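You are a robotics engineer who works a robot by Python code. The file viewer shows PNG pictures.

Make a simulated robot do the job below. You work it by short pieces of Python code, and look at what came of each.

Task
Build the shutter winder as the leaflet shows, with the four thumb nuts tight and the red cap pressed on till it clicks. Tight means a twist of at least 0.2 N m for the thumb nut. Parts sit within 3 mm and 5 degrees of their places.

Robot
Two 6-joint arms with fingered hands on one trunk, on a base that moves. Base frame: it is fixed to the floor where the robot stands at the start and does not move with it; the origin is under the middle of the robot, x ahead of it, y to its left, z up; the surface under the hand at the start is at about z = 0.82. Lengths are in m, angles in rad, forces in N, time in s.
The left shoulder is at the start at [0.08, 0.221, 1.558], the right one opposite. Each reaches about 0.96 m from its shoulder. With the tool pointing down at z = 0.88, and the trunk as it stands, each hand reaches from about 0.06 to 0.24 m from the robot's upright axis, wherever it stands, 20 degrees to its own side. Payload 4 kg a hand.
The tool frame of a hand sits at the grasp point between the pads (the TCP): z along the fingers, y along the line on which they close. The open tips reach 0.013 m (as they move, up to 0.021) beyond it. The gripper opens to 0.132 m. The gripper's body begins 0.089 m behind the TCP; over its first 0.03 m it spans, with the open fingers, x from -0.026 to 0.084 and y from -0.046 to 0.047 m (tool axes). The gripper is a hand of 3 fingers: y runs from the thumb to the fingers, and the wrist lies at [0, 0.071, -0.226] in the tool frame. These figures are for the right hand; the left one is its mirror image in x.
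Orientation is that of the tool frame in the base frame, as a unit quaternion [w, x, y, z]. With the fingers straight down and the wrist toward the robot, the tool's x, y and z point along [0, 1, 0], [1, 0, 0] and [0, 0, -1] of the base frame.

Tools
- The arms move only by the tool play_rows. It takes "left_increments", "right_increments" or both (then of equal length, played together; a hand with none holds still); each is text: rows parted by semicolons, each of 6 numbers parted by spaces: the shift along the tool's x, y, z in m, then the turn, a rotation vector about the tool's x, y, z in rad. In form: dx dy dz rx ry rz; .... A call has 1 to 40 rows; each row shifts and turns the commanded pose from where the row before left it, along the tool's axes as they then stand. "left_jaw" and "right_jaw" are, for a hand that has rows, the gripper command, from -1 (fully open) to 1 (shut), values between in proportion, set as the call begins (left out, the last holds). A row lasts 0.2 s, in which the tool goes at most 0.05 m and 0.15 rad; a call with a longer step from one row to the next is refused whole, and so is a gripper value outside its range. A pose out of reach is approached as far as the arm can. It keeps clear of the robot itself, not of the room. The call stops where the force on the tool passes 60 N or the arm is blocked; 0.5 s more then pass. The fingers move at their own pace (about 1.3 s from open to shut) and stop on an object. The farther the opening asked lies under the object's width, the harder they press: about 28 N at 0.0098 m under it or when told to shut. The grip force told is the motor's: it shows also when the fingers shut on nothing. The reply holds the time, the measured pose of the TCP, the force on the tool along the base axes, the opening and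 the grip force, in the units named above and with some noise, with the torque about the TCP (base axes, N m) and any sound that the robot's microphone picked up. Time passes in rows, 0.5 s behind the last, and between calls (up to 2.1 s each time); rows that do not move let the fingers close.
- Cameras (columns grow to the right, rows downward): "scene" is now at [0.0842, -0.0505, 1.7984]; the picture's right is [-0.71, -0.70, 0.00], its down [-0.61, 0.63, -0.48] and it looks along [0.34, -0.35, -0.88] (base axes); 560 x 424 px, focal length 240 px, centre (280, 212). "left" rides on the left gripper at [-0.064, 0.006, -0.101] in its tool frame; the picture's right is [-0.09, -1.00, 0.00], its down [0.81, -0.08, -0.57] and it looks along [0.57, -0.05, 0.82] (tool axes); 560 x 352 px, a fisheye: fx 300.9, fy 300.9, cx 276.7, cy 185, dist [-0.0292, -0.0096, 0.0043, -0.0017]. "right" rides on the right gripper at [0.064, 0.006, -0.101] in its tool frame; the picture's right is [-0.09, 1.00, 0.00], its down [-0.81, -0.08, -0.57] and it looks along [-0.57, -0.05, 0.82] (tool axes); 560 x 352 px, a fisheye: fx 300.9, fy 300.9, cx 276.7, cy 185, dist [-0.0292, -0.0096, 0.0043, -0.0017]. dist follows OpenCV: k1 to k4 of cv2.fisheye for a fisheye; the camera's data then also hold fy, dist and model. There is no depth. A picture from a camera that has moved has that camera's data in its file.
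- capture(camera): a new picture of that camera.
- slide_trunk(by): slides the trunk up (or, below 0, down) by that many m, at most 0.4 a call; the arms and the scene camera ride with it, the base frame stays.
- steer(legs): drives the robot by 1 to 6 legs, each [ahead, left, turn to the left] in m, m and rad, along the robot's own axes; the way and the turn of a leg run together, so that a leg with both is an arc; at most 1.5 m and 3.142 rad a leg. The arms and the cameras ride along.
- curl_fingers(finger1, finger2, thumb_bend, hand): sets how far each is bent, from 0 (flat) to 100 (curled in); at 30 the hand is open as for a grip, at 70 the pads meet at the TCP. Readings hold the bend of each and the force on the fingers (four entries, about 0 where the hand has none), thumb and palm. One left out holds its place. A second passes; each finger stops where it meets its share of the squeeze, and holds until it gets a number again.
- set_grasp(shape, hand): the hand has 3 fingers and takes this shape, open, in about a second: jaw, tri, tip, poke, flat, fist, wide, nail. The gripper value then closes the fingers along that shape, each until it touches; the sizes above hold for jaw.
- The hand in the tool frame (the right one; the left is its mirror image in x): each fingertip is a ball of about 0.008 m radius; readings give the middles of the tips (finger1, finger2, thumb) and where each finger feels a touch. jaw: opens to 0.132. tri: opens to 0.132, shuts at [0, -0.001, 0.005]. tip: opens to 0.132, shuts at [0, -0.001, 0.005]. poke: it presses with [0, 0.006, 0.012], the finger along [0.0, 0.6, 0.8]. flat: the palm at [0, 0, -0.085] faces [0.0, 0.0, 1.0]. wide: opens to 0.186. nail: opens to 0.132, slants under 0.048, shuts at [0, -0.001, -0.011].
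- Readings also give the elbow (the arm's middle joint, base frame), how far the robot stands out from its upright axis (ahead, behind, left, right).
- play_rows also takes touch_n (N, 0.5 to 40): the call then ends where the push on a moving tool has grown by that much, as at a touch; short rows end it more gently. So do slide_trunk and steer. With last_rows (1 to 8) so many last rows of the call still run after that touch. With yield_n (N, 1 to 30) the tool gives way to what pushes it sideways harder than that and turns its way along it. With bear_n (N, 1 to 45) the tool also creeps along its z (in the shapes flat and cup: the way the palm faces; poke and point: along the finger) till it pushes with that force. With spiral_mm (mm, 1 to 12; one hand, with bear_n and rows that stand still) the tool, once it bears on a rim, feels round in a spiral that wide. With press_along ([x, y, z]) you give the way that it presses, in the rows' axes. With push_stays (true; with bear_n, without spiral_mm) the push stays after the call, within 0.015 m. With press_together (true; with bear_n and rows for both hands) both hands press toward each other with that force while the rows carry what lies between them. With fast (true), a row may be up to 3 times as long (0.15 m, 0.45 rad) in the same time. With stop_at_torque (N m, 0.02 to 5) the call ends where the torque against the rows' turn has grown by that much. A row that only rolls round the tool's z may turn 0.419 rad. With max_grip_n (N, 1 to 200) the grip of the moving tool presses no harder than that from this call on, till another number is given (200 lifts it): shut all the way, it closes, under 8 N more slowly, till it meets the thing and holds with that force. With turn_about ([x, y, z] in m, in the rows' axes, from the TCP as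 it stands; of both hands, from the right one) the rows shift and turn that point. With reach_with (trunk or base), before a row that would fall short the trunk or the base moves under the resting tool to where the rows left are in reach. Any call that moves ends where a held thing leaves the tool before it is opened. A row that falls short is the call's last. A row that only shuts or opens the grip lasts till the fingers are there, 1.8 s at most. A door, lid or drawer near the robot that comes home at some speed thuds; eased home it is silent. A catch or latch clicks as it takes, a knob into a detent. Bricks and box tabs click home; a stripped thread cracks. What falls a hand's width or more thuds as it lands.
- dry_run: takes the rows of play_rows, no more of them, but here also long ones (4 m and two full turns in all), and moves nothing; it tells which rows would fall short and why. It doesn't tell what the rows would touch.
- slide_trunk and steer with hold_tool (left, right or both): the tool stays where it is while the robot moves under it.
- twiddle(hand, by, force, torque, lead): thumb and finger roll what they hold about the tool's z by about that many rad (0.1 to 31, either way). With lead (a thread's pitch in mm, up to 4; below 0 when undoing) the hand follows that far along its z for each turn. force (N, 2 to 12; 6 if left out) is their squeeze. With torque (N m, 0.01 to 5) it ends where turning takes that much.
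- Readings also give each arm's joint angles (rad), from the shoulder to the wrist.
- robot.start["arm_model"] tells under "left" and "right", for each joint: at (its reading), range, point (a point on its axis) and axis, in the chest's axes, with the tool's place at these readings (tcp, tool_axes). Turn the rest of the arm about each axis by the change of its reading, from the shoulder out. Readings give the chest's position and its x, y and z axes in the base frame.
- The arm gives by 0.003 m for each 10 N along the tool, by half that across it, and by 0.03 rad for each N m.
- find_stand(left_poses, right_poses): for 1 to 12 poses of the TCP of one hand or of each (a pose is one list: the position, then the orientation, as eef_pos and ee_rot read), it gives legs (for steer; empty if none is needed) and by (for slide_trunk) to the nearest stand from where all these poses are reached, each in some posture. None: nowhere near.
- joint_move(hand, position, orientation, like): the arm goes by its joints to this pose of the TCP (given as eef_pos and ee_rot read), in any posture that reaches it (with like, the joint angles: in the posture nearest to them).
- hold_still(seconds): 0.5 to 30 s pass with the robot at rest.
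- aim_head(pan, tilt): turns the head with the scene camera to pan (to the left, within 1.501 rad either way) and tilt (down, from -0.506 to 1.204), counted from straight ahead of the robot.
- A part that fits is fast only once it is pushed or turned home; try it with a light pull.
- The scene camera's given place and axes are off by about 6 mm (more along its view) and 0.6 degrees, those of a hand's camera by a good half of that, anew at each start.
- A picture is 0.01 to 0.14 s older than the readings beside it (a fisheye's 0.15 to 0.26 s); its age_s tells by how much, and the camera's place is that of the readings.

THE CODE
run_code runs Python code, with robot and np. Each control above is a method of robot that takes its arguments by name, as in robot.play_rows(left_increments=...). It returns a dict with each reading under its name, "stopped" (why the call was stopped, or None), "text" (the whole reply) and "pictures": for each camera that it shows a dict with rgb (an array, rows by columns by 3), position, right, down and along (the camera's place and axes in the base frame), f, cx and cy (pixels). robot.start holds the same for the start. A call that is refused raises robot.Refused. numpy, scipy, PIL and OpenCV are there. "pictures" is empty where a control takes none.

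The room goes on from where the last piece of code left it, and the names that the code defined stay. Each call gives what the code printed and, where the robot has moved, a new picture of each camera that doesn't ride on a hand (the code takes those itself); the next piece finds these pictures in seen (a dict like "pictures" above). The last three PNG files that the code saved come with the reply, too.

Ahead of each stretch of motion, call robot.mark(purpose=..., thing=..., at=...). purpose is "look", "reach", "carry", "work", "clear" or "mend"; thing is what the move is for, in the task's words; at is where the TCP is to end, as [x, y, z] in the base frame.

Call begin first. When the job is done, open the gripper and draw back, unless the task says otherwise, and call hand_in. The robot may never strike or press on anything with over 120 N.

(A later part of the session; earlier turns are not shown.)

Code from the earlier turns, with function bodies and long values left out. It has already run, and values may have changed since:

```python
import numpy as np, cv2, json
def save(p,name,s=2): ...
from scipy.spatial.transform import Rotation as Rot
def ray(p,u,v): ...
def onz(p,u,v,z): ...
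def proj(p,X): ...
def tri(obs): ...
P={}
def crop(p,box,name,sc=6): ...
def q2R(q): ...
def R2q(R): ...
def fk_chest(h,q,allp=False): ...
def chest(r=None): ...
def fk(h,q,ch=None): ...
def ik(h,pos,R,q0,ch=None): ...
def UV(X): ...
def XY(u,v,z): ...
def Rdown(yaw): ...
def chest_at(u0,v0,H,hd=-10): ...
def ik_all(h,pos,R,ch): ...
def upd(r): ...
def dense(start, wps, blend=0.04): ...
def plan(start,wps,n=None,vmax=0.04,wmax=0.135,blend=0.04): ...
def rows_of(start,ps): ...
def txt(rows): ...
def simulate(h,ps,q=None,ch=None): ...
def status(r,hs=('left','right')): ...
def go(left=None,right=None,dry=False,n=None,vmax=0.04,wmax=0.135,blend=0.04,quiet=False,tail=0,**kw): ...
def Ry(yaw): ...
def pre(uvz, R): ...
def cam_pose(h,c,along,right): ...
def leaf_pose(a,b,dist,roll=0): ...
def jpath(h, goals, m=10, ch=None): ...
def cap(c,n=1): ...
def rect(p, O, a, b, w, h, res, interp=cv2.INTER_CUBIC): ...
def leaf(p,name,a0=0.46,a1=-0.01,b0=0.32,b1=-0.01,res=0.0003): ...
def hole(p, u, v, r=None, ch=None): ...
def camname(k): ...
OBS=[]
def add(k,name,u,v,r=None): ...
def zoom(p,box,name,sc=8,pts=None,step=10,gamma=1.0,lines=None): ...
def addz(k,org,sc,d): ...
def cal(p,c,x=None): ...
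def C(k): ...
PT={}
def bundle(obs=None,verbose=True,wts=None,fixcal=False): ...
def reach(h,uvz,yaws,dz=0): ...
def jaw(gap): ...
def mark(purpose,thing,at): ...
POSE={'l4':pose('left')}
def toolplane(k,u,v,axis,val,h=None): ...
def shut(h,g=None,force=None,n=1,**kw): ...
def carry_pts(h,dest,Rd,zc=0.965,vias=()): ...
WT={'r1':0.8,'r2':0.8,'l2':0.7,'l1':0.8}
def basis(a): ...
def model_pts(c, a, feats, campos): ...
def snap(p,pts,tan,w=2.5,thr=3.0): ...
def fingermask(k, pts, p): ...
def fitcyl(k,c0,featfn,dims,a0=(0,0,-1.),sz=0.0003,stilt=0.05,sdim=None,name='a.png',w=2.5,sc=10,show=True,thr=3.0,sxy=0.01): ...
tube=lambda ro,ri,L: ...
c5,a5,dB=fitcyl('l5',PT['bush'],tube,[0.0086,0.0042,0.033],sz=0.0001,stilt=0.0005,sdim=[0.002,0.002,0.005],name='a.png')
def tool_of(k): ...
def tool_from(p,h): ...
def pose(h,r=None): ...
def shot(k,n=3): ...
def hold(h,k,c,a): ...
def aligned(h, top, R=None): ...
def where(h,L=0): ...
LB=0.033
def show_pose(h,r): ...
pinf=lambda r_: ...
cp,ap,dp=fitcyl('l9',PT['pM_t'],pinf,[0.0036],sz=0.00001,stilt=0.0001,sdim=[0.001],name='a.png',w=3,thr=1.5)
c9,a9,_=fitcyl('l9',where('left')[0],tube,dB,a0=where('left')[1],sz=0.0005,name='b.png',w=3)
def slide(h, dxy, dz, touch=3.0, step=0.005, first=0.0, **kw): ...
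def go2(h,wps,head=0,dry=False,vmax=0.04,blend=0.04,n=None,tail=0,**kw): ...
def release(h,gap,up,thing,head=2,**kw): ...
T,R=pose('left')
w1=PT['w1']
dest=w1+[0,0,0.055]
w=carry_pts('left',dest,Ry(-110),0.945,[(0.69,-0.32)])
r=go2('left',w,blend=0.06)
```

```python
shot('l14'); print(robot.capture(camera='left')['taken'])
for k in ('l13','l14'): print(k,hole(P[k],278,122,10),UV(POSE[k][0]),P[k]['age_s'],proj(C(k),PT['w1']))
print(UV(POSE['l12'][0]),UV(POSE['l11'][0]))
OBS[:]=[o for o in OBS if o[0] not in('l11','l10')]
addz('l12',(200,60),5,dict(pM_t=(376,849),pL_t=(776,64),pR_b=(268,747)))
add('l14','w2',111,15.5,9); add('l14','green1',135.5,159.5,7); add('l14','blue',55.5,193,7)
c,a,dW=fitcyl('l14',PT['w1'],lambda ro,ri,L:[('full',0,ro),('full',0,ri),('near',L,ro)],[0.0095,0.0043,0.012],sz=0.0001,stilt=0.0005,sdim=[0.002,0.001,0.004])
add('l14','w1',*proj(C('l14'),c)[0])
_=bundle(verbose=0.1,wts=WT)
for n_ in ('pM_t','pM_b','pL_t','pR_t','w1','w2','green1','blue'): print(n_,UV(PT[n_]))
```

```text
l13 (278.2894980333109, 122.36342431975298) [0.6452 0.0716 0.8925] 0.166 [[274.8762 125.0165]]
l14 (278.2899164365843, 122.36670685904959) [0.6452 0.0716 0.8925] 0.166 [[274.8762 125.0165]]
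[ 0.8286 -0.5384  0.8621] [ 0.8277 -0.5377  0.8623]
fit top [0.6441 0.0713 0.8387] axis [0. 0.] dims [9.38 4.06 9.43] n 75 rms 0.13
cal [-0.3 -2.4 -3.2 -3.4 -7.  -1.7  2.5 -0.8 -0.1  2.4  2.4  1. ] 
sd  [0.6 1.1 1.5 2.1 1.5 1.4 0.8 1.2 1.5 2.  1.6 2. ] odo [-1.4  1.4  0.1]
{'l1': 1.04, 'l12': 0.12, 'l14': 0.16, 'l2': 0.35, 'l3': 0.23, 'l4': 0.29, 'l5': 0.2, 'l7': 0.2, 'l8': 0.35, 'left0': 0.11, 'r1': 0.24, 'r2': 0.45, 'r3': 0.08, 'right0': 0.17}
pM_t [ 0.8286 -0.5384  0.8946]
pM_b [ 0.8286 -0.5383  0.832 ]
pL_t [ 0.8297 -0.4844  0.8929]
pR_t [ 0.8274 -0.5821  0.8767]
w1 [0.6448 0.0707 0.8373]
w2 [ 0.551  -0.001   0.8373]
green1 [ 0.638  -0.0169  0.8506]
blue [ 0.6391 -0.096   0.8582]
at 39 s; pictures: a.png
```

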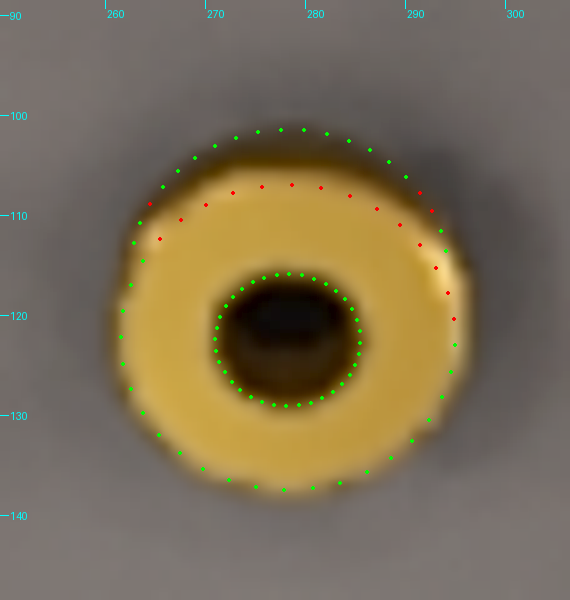

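```python
def descend_to(h,tgt,R=None,touch=2.0,extra=0.0,step=0.005,**kw):
    T,R0=pose(h); R=R0 if R is None else R; tgt=np.array(tgt)-[0,0,extra]; dz=T[2]-tgt[2]; n=max(2,int(np.ceil(dz/step))); ps=[]
    rv=Rot.from_matrix(R0.T@R).as_rotvec()
    for i in range(n):
        s_=(i+1)/n; s2=min(1,s_*2.2); ps.append((np.r_[T[:2]+(tgt[:2]-T[:2])*s2,T[2]-dz*s_],R0@Rot.from_rotvec(rv*s2).as_matrix()))
    r=upd(robot.play_rows(**{h+'_increments':txt(rows_of((T,R0),ps))},touch_n=touch,**kw)); status(r,(h,)); print('  err mm',np.round(UV(pose(h)[0]-tgt)*1000,1)); return r
cw,_,_=fitcyl('l14',PT['w1'],lambda ro,ri,L:[('full',0,ro),('full',0,ri),('near',L,ro)],dW,sz=0.0001,stilt=0.0005,show=False)
R=Ry(-110); tgt=np.r_[cw[:2],0.827+0.013]-R[:,1]*0.0015
r=descend_to('left',tgt,R,touch=2.0,extra=0.003)
shot('l15'); zoom(P['l15'],(200,100,360,240),'a.png',6)
ring=lambda ro,ri,L:[('full',0,ro),('full',0,ri),('near',L,ro)]
c,a,_=fitcyl('l15',cw,ring,dW,sz=0.0001,stilt=0.0005,name='b.png',w=4); T,R=POSE['l15']; print(R.T@(c-T))
```

```text
fit top [0.6448 0.0708 0.8373] axis [0. 0.] dims [9.38 4.06 9.43] n 72 rms 0.15
t 41.6 stopped stopped in row 12 (left hand): the force on the tool changed by as much as was asked; the commanded pose now lies on the row's line, as far along as the tool got
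left uvz [0.6461 0.0702 0.8428] yaw -110.3 tilt [0. 0.] F [0.8, 0.2, 1.1] T [-0.02, -0.01, 0.0] gap 0.0365 gf 0.1
  err mm [ 0.4 -1.9  3.4]
fit top [0.6437 0.0695 0.8373] axis [0. 0.] dims [9.38 4.06 9.43] n 76 rms 0.23
[-0.0015  0.0014  0.0031]
at 42 s; pictures: scene, a.png, b.png
```

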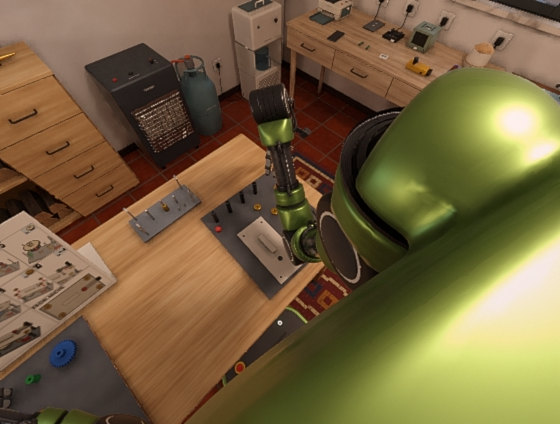

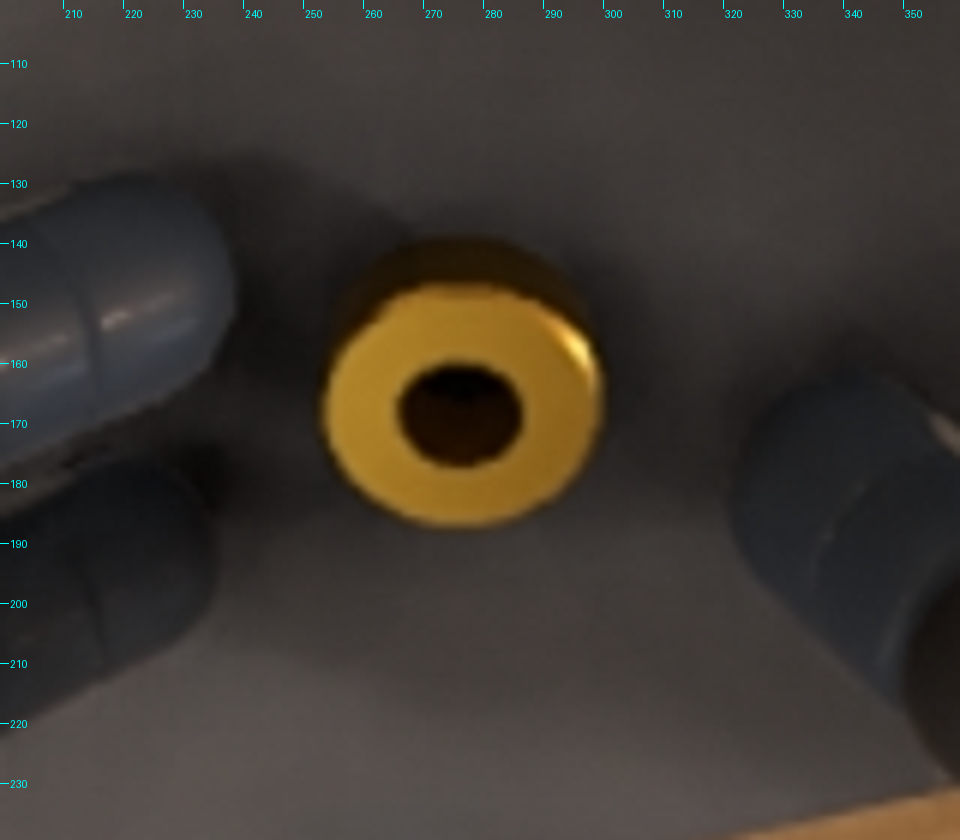

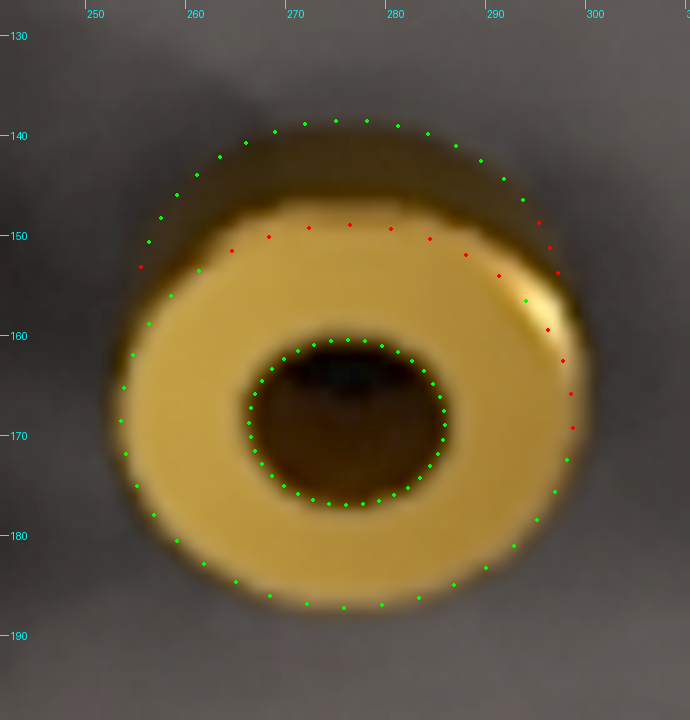

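```python
print(UV(pose('left')[0]))
r=shut('left',force=7,n=1); print(r['left_touch'] if 'left_touch' in r else None); show_pose('left',r)
shot('l16'); zoom(P['l16'],(200,100,360,240),'a.png',6)
```

```text
[0.6457 0.0703 0.8404]
t 42.5 stopped None
left uvz [0.6451 0.0706 0.8439] yaw -110.3 tilt [0. 0.] F [0.2, 0.2, 1.5] T [0.02, 0.0, 0.02] gap 0.018 gf 0.1
[[-0.0126, 0.0168, 0.0049], [0.0127, 0.0157, 0.0048], [-0.0001, -0.0183, 0.004]] [0.1, 0.0, 0.1, 0.1, 0.9, 0.1]
[None, None, [-0.0001, -0.0191, 0.0147]]
read [0.6451 0.0706 0.8439] [0. 0.] cam [0.6454 0.0709 0.8407] [-0.0006  0.0013]
at 43 s; pictures: scene, a.png
```

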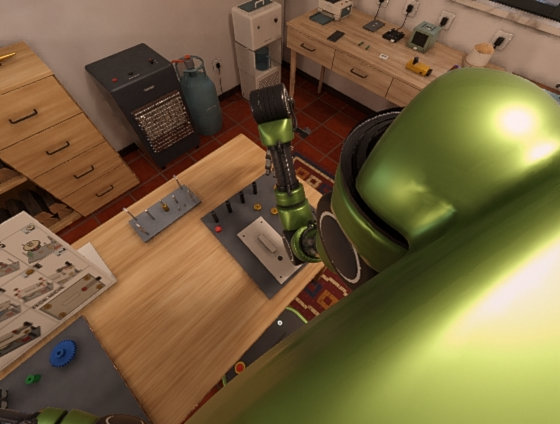

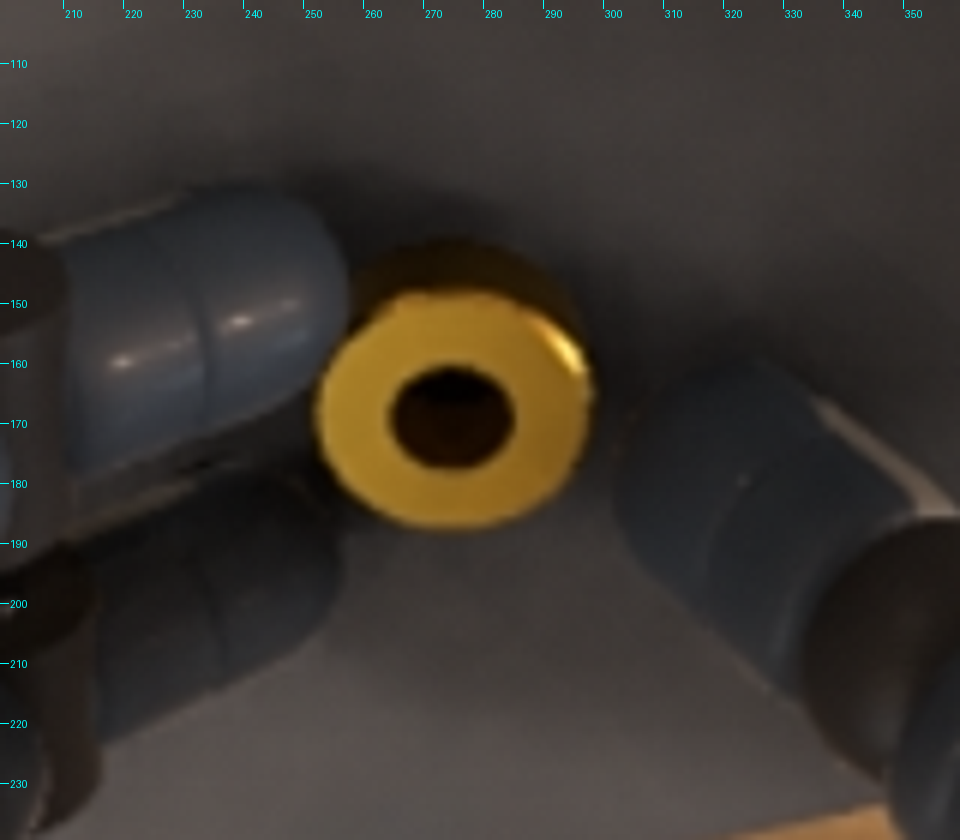

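```python
r=shut('left',force=7,n=3); print(r.get('left_touch'),r.get('left_mean force')); show_pose('left',r)
print('fk',UV(fk('left',r['left_joint angles'])[0]),r['chest position'])
shot('l16'); zoom(P['l16'],(200,100,360,240),'a.png',6)
for k in ('l14','l15','l16'):
    c,a,_=fitcyl(k,cw,ring,dW,sz=0.05,stilt=0.0005,name='b.png',w=4,show=False); T,R=POSE[k]; print(R.T@(c-T))
```

```text
t 43.8 stopped None
left uvz [0.6452 0.0702 0.8435] yaw -110.3 tilt [0. 0.] F [0.2, -0.2, -1.5] T [-0.02, 0.0, -0.01] gap 0.0111 gf 7.0
[[-0.0117, 0.0162, 0.0058], [0.0119, 0.009, 0.0054], [-0.0004, -0.0131, 0.0039]] [3.5, 2.6, 0.1, 0.1, 5.5, 0.0]
[[-0.0085, 0.0113, 0.0052], [0.006, 0.0058, 0.0048], [-0.0013, -0.0069, 0.005]] [0.13, 0.34, 1.31]
read [0.6452 0.0702 0.8435] [0. 0.] cam [0.6453 0.0706 0.8403] [-0.0015  0.    ]
fk [0.6429 0.0722 0.8437] [0.0722, -0.4607, 1.3514]
fit top [0.644  0.0711 0.8393] axis [0. 0.] dims [9.38 4.06 9.43] n 76 rms 0.12
[-0.0008  0.0005  0.0532]
fit top [0.6435 0.0696 0.8377] axis [0. 0.] dims [9.38 4.06 9.43] n 77 rms 0.23
[-0.0018  0.0014  0.0027]
fit top [0.6431 0.0687 0.8375] axis [ 0. -0.] dims [9.38 4.06 9.43] n 57 rms 0.29
[-0.0015  0.0026  0.0028]
at 44 s; pictures: scene, a.png
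```

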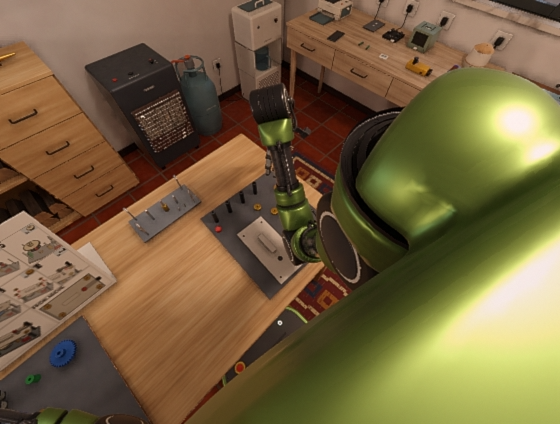

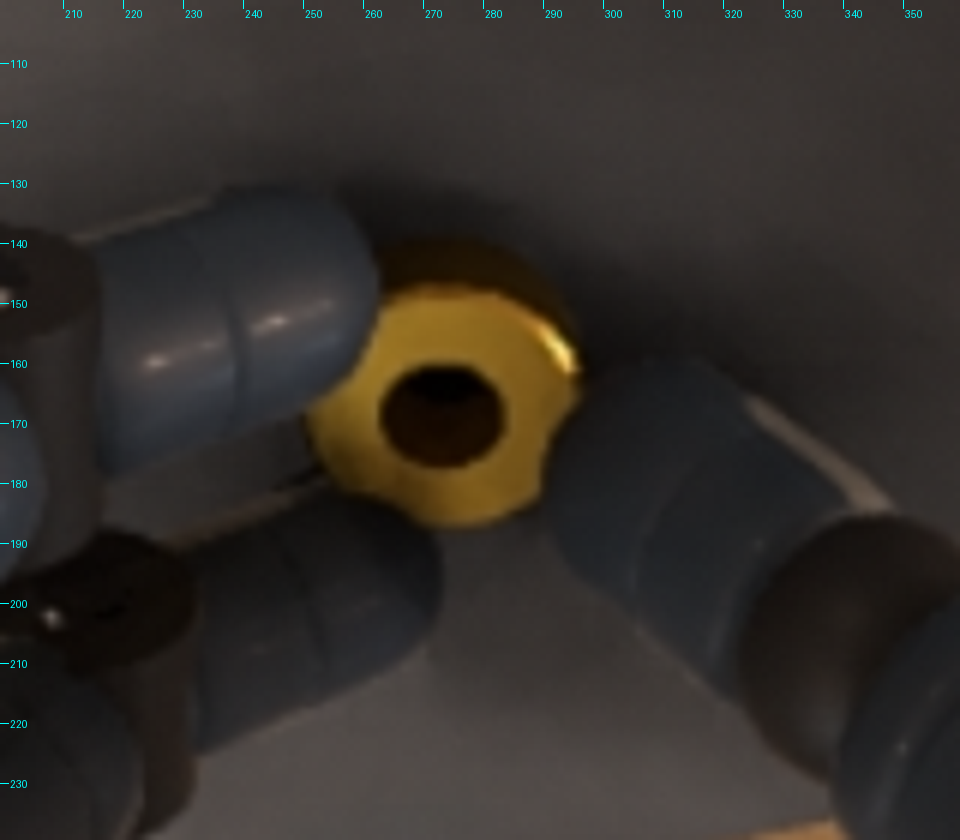

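```python
cp,ap,dp=fitcyl('l10',PT['pM_t'],lambda r_:[('near',PT['pM_t'][2]-0.8315,r_)],[0.004],sz=0.00001,stilt=0.0001,show=False,w=3,thr=1.5)
c10,a10,_=fitcyl('l10',PT['pM_t']+[0,0,0.001],tube,dB,sz=0.0005,w=4,show=False); print(UV(c10+a10*LB),UV(cp),UV(onz(C('l10'),279.7,182.3,0.893)))
c,a,_=fitcyl('l16',cw,ring,dW,sz=0.0005,stilt=0.02,w=4,show=False); hold('left','l16',c,a)
LW=0.010
mark('carry','short brass washer',PT['pL_b']+[0,0,0.014])
Tg,Rg=aligned('left',PT['pL_t']+[0,0,LW+0.007],Ry(-165))
w=carry_pts('left',Tg,Rg,0.955,[(0.69,-0.32)])
r=go2('left',w,blend=0.05,tail=1); show_pose('left',r); print(r['left_finger forces'],r['left_touch'])
shot('l17'); zoom(P['l17'],(200,60,360,220),'a.png',6,pts=[(*proj(C('l17'),PT[n_])[0],n_) for n_ in ('pL_b','pL_t','gN_t','gF_t')])
```

```text
fit top [ 0.8295 -0.5382  0.8946] axis [0. 0.] dims [4.] n 20 rms 0.04
fit top [ 0.8296 -0.5382  0.8957] axis [-0.009  0.006] dims [ 8.44  4.21 33.75] n 67 rms 0.15
[ 0.8293 -0.538   0.8627] [ 0.8295 -0.5382  0.8946] [ 0.8299 -0.539   0.893 ]
fit top [0.6431 0.0686 0.8373] axis [ 0.004 -0.002] dims [9.38 4.06 9.43] n 59 rms 0.28
in hand (array([-0.0014,  0.0026,  0.003 ]), array([ 0.0056, -0.0001,  1.    ]))
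t 45.3 stopped stopped in row 6 (left hand): the held thing left the tool; the commanded pose is now the measured one
left uvz [0.6484 0.0382 0.9517] yaw -112.9 tilt [0.006 0.003] F [-0.2, -1.4, -0.2] T [-0.06, -0.01, -0.02] gap 0.0 gf 0.1
  err mm [-185.2  524.2   36.5] maxerr 0.0000 minmargin 0.26(end 0.60) elbow zmin 0.989 qend [-0.48  0.68  0.    1.15 -0.48 -1.32 -2.41]
read [0.6484 0.0382 0.9517] [0.0064 0.0033] cam [0.6471 0.0398 0.9513] [0.0085 0.0032]
Traceback (most recent call last):
  File "code36", line 9, in <module>
    r=go2('left',w,blend=0.05,tail=1); show_pose('left',r); print(r['left_finger forces'],r['left_touch'])
                                                                                          ~^^^^^^^^^^^^^^
KeyError: 'left_touch'
at 46 s; pictures: scene
```

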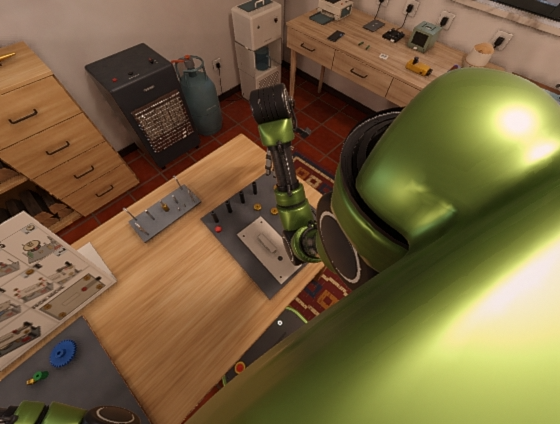

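```python
print(r['text'][:900])
shot('l17'); save(P['l17'],'a.png')
sc=cap('scene',3); zoom(sc,(0,320,130,424),'b.png',7)
```

```text
t: 45.3
left_eef_pos: [0.6452, -0.075, 0.9517]
left_ee_rot: [-0.002, 0.959, -0.283, 0.003]
left_ft_force: [-0.2, -1.4, -0.2]
left_torque: [-0.06, -0.01, -0.02]
left_finger_gap: 0.0
left_finger_force: 0.1
left_shape: tip
left_bend: [69.0, 71.0, 70.0]
left_finger forces: [0.0, 0.1, 0.0, 0.0, 0.1, 0.0]
left_fingertips: [[-0.0123, 0.01, 0.006], [0.0119, 0.0045, 0.0046], [-0.0003, -0.0072, 0.0046]]
left_joint angles: [0.475, 0.281, 0.0, 1.953, -0.438, -1.641, -2.606]
left_elbow: [0.3184, -0.2343, 0.9996]
right_eef_pos: [0.4295, -0.9663, 1.0346]
right_ee_rot: [0.0, -0.125, 0.992, -0.001]
right_ft_force: [-0.4, 0.4, -0.8]
right_torque: [-0.03, 0.0, 0.03]
right_finger_gap: 0.132
right_finger_force: 0.1
right_shape: jaw
right_bend: [30.0, 30.0, 30.0]
right_finger forces: [0.1, 0.0, 0.1, 0.0, 0.1, 0.1]
right_fingertips: [[0.0118, 0.0742, 0.0053], [-0.012, 0.0743, 0.0042], [-0.0004, -0.0756, 0.0038
at 46 s; pictures: a.png, b.png
```

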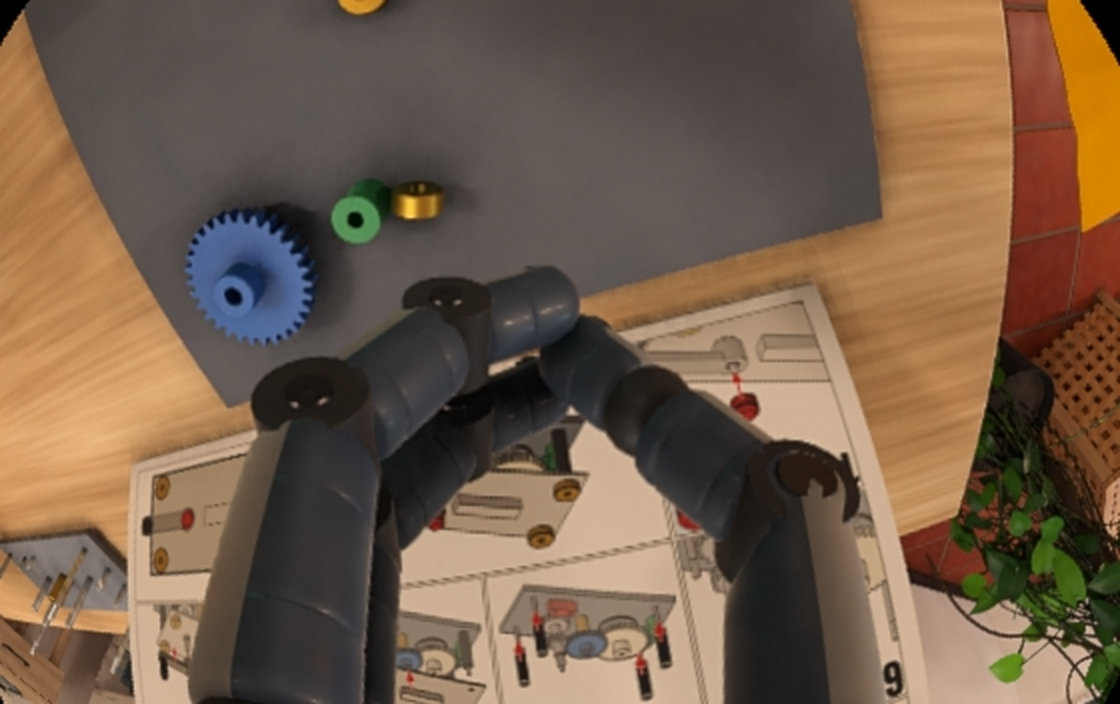

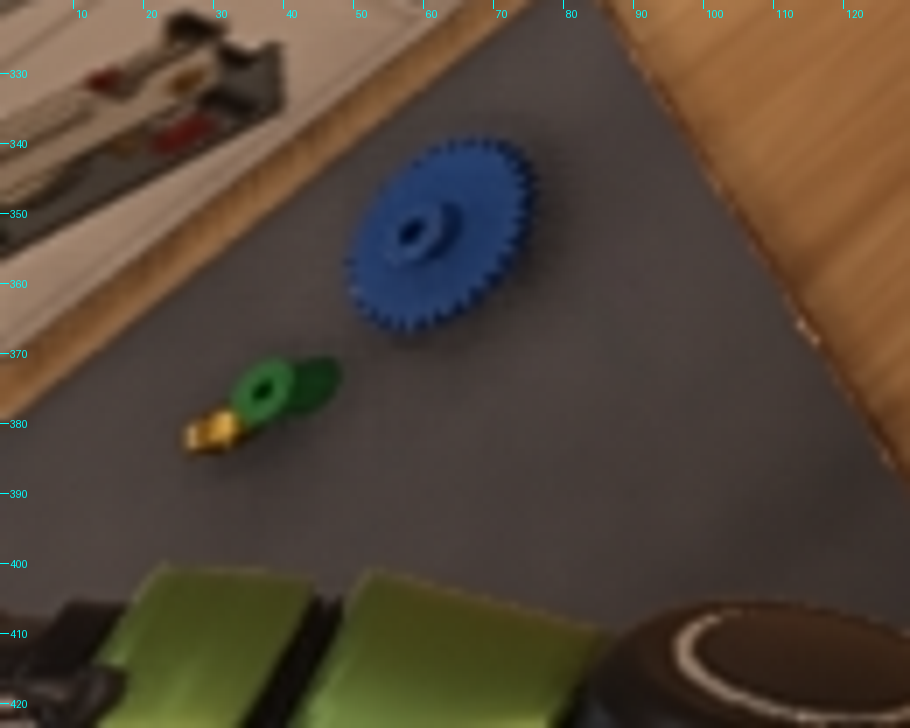

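```python
p=C('l17'); 
g=onz(p,*hole(P['l17'],177,109,7),0.8506); print('green1',UV(g),UV(PT['green1']))
def circ(c,a,r_,n=40):
    a=np.array(a,float); e1=np.cross(a,[0.3,0.2,1.]); e1/=np.linalg.norm(e1); e2=np.cross(a,e1); t=np.linspace(0,2*np.pi,n)
    return c+r_*(np.cos(t)[:,None]*e1+np.sin(t)[:,None]*e2)
cwm=onz(p,208.5,100,0.8368); 
ax=XY(np.cos(np.radians(-20)),np.sin(np.radians(-20)),0)
zoom(P['l17'],(160,75,240,130),'a.png',14,gamma=0.7,lines=[proj(p,circ(cwm+s_*0.005*ax,ax,0.0098)) for s_ in (1,-1)])
print(UV(cwm))
```

```text
green1 [ 0.6317 -0.0335  0.8506] [ 0.638  -0.0169  0.8506]
[ 0.637  -0.0126  0.8368]
at 46 s; pictures: a.png
```

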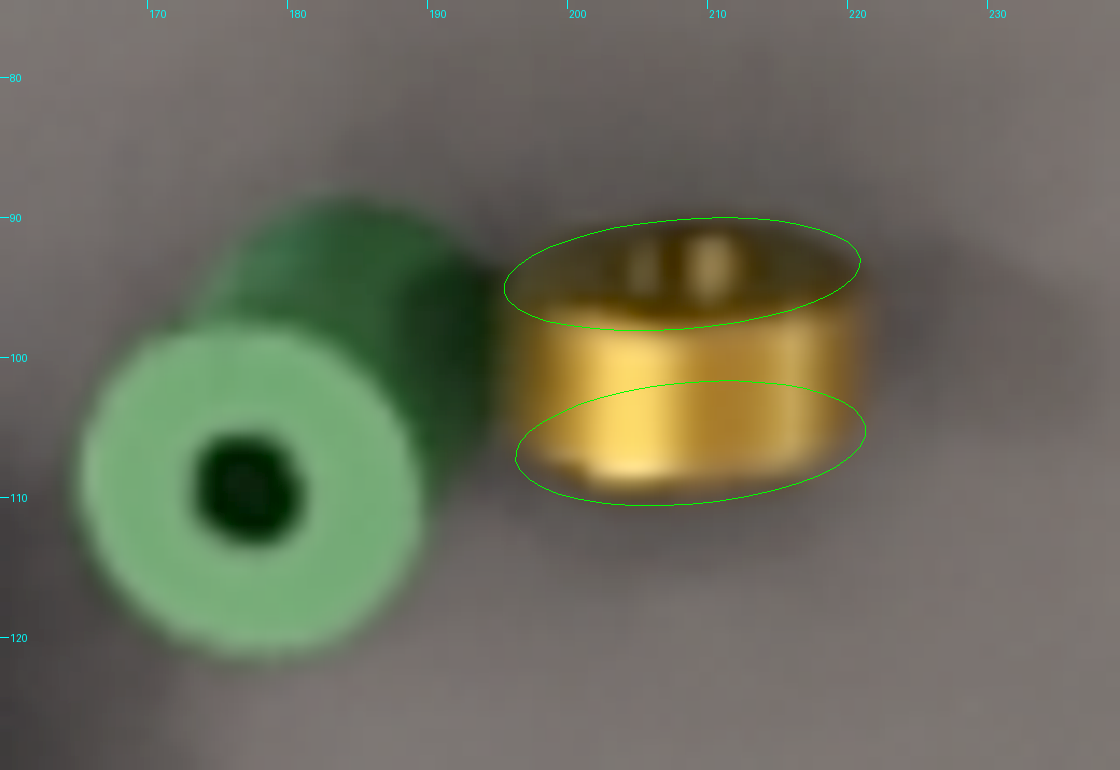

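```python
print(proj(C('l17'),PT['blue']),hole(P['l17'],116.5,147.5,7))
mark('mend','short brass washer',cwm+[0,0,0.012])
r=upd(robot.set_grasp(shape='poke',hand='left')); print(r['left_fingertips'],r['left_bend']); show_pose('left',r)
shot('l18'); save(P['l18'],'a.png'); print(proj(C('l18'),PT['blue']),hole(P['l18'],116.5,147.5,7))
p=C('l18'); g=onz(p,*hole(P['l18'],177,109,7),0.8506); print('green1',UV(g))
zoom(P['l18'],(160,75,240,130),'b.png',14,gamma=0.7,lines=[proj(p,circ(cwm+s_*0.005*ax,ax,0.0098)) for s_ in (1,-1)])
```

```text
[[116.0855 147.6211]] (116.21012665831627, 147.85292956418823)
[[-0.0117, 0.0119, -0.0206], [0.0129, 0.014, -0.0201], [0.0003, 0.0244, -0.0122]] [75.0, 74.0, 74.0]
read [0.6474 0.0393 0.9509] [0.0086 0.0051] cam [0.6472 0.0397 0.951 ] [0.0085 0.0041]
[[116.3161 147.3997]] (115.82196402960737, 148.29692821920685)
green1 [ 0.632  -0.0344  0.8506]
at 48 s; pictures: scene, a.png, b.png
```

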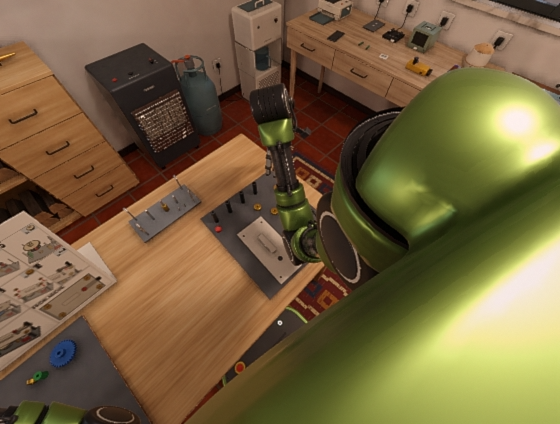

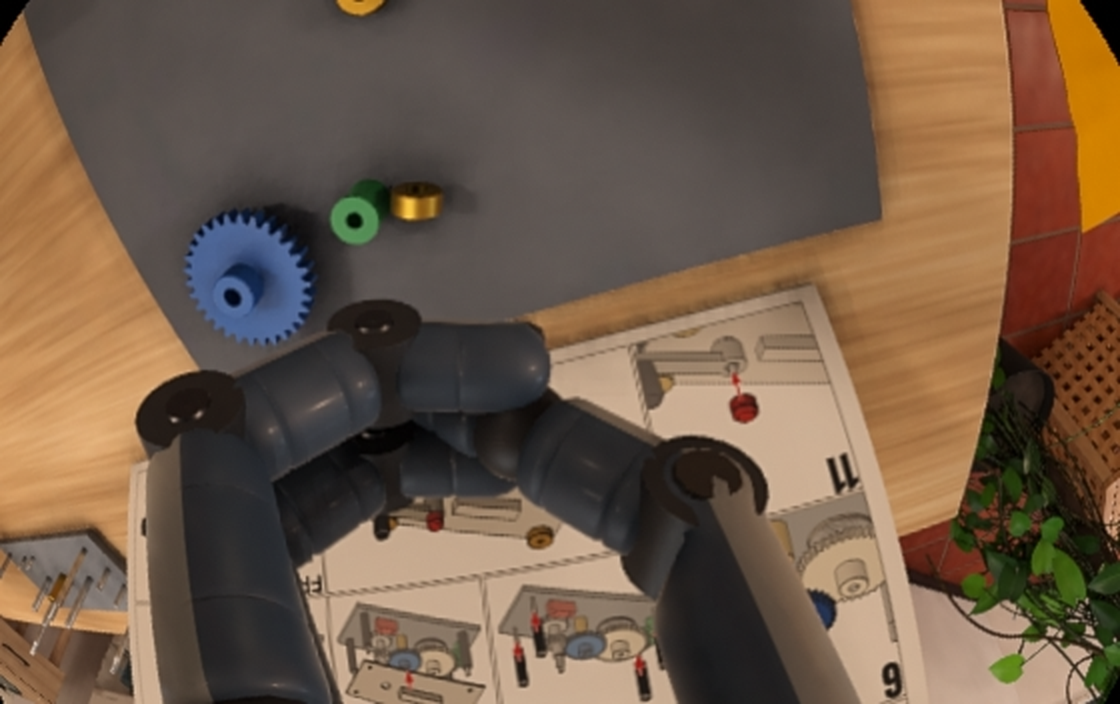

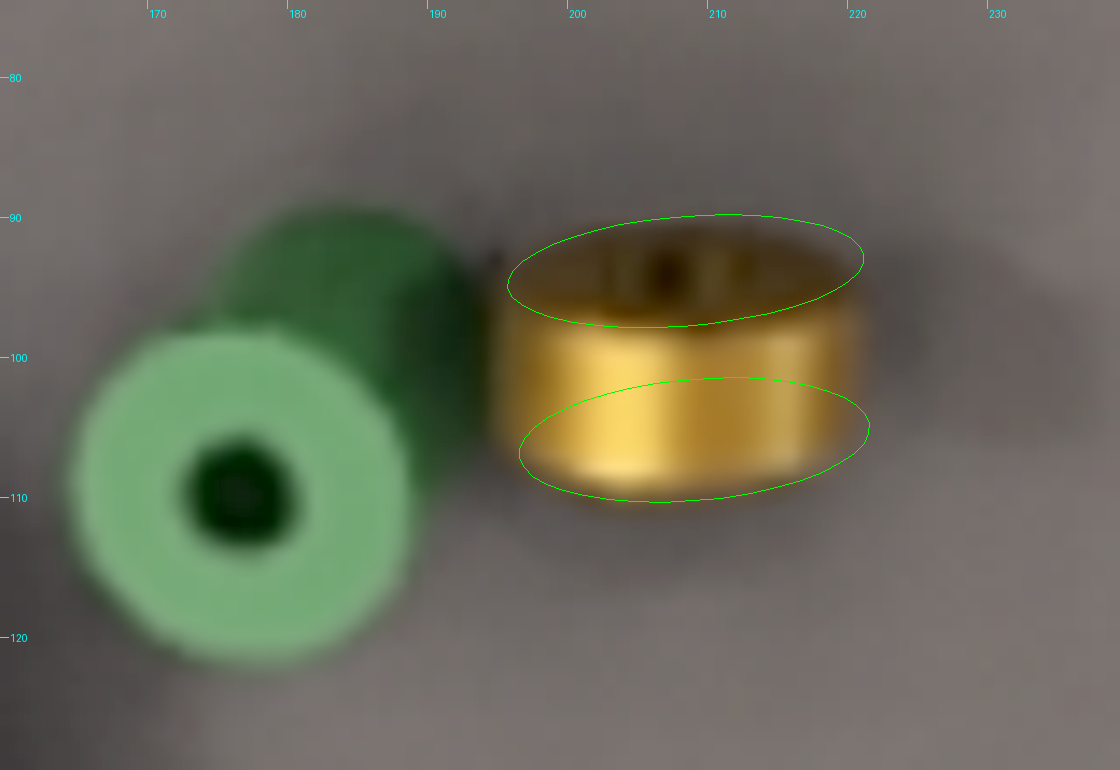

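```python
PT['green1']=g; OBS[:]=[o for o in OBS if o[1] not in('green1','w1','bush')]
cwm=onz(p,207.8,100.2,0.8368); lf=np.array([-ax[1],ax[0],0])
pre_=cwm+ax*0.021+lf*0.002
r=go2('left',[(np.r_[pre_[:2],0.885],Ry(-112))],left_jaw=-1.0,max_grip_n=200,tail=1); print(r['left_fingertips'],r['left_bend'],r['left_shape'])
shot('l19'); save(P['l19'],'a.png')
```

```text
t 49.1 stopped None
left uvz [ 0.6583 -0.0171  0.8842] yaw -112.2 tilt [0.006 0.003] F [0.5, 0.1, -0.3] T [0.02, 0.01, 0.02] gap 0.0 gf 0.0
  err mm [ 0.2  2.1 -2.6] maxerr 0.0000 minmargin 0.39(end 0.46) elbow zmin 0.986 qend [ 0.34  0.18  0.    1.87 -0.52 -1.55 -2.41]
[[-0.0121, 0.0125, -0.022], [0.0118, 0.015, -0.0214], [-0.0003, 0.0257, -0.0138]] [75.0, 74.0, 76.0] poke
at 49 s; pictures: scene, a.png
```

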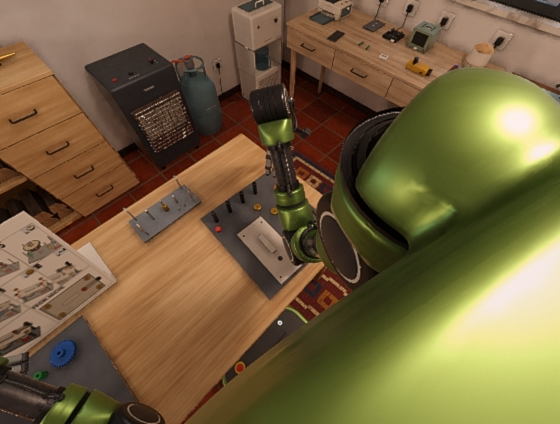

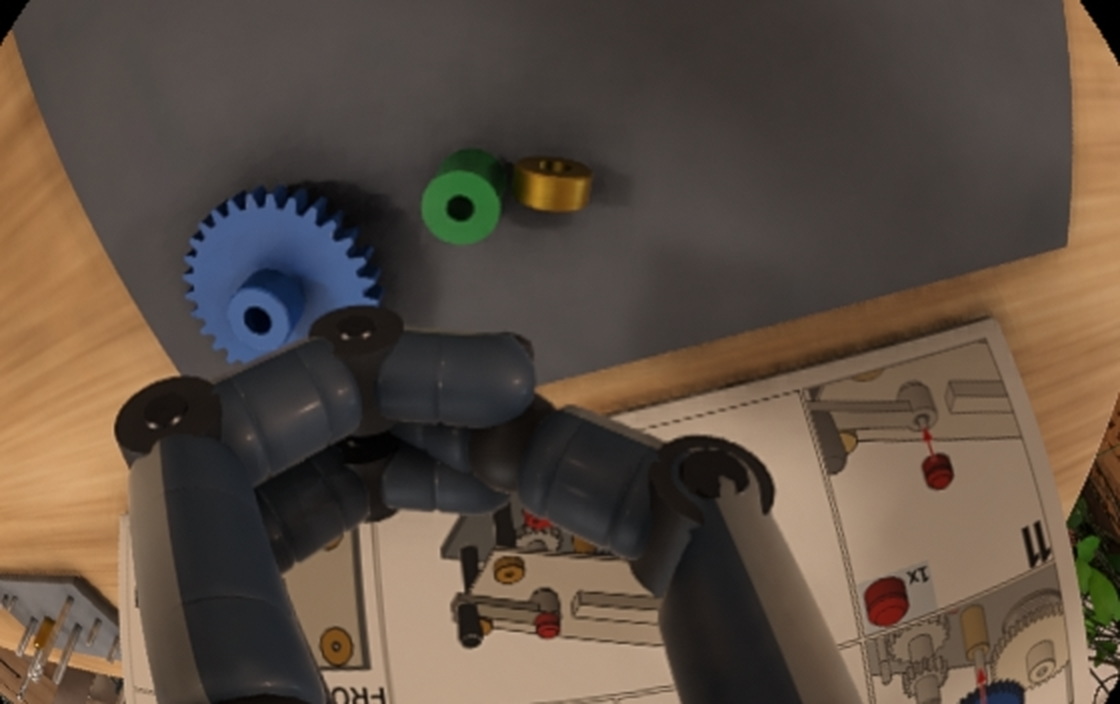

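```python
r=upd(robot.curl_fingers(thumb_bend=62,hand='left')); print(r['left_fingertips'],r['left_bend'],r['left_shape'],r['left_finger forces'])
shot('l20'); save(P['l20'],'a.png')
```

```text
[[-0.0123, 0.0111, -0.0241], [0.0116, 0.0118, -0.0238], [-0.0007, 0.0228, -0.0171]] [77.0, 76.0, 89.0] fingers [0.0, 0.1, 0.0, 0.0, 0.0, 0.0]
at 50 s; pictures: scene, a.png
```

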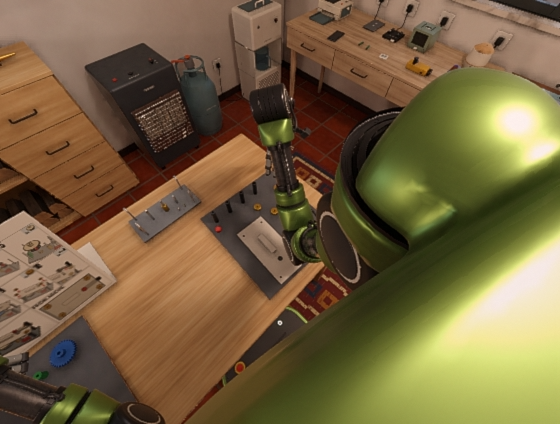

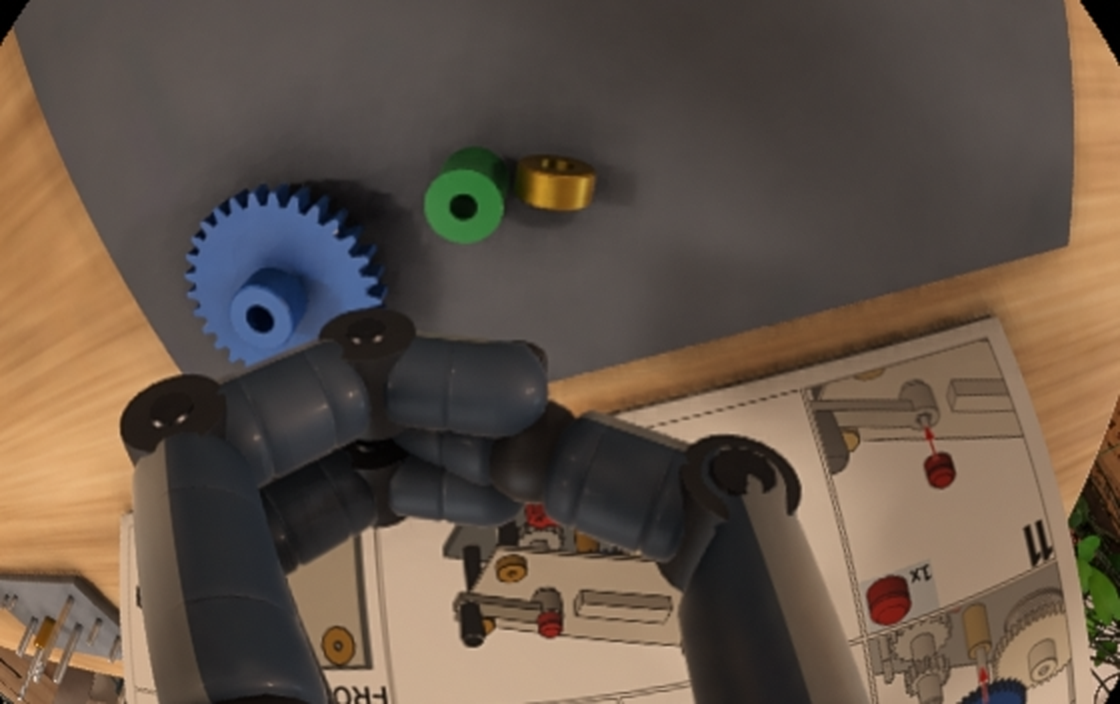

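```python
r=upd(robot.set_grasp(shape='nail',hand='left')); print(r['left_fingertips'],r['left_bend'],r['left_shape'],r['left_finger forces'],r['left_finger_gap'])
p=C('l20'); cw2=onz(p,278,91.5,0.8368); print(UV(cw2),UV(cwm))
zoom(P['l20'],(200,60,320,130),'a.png',10,gamma=0.7,lines=[proj(p,circ(cw2+s_*0.005*ax,ax,0.0098)) for s_ in (1,-1)])
shot('l21'); save(P['l21'],'b.png')
```

```text
[[-0.0116, 0.0685, 0.0067], [0.0123, 0.0709, 0.0063], [-0.0001, -0.0737, 0.0054]] [34.0, 32.0, 30.0] nail [0.0, 0.0, 0.1, 0.1, 0.0, 0.0] 0.1289
[ 0.637  -0.0115  0.8368] [ 0.637  -0.0135  0.8368]
at 51 s; pictures: scene, a.png, b.png
```

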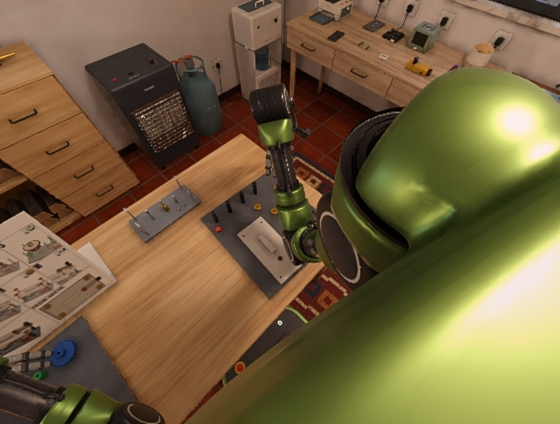

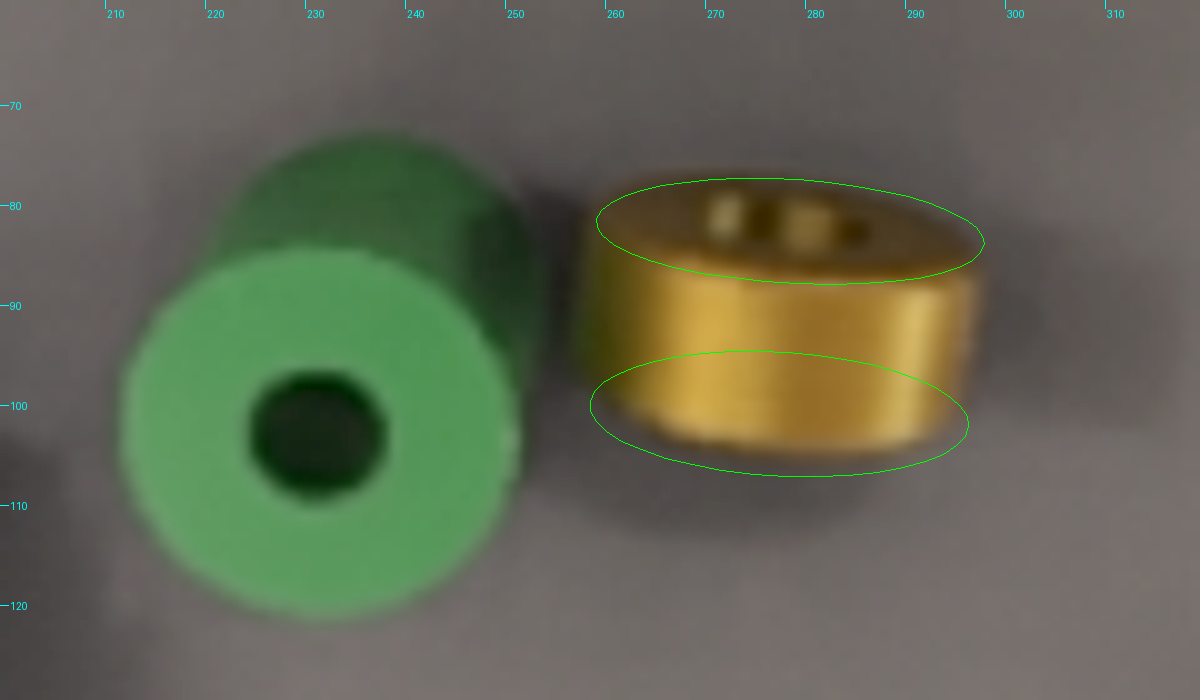

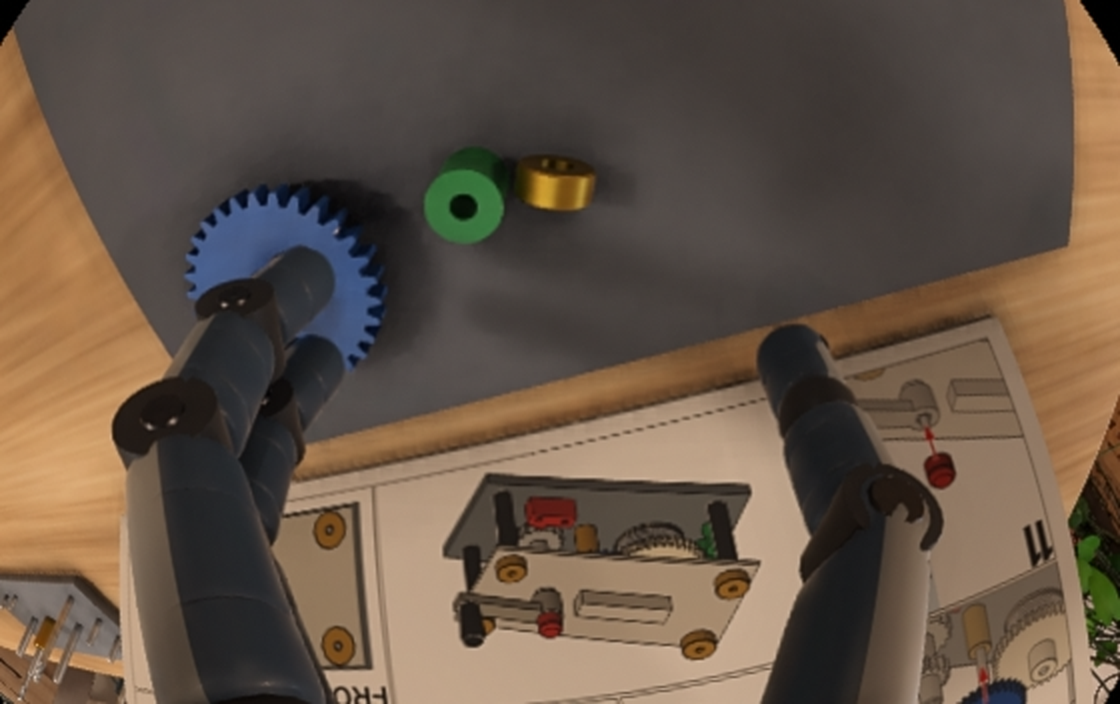

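```python
cwm=XY(0.6365,-0.012,0.8368)
Rt=Ry(-112)@Rot.from_rotvec([np.radians(-28),0,0]).as_matrix()
th=np.array([0,-0.0335,0.004]); print('finger above thumb',(Rt@(np.array([0,0.033,0.005])-th))[2])
def thumb_at(a_,l_,hgt): return (np.r_[(cwm+ax*a_+lf*l_)[:2],0.827+hgt]-Rt@th,Rt)
w=[thumb_at(0.023,0.002,0.045),thumb_at(0.022,0.002,0.018)]
r=go2('left',w,left_jaw=jaw(0.05),tail=1,blend=0.015); print(r['left_fingertips']); show_pose('left',r)
shot('l22'); save(P['l22'],'a.png')
T,R=pose('left'); print(UV(T+R@np.array(r['left_fingertips'][2])))
```

```text
finger above thumb 0.030336911332402815
t 53.2 stopped None
left uvz [ 0.6476 -0.0436  0.8669] yaw -111.9 tilt [-0.178 -0.434] F [-0.9, 0.2, 0.1] T [0.01, -0.03, -0.01] gap 0.0508 gf 0.0
  err mm [-0.8 -0.2  1.5] maxerr 0.0000 minmargin 0.18(end 0.22) elbow zmin 0.988 qend [ 0.48  0.33  0.    1.63 -0.15 -1.79 -2.47]
[[-0.0119, 0.0348, -0.0016], [0.0122, 0.0352, -0.0012], [-0.0003, -0.0282, -0.0116]]
read [ 0.6476 -0.0436  0.8669] [-0.1781 -0.434 ] cam [ 0.6466 -0.0435  0.8658] [-0.1792 -0.4344]
[ 0.6578 -0.0153  0.8628]
at 53 s; pictures: scene, a.png
```

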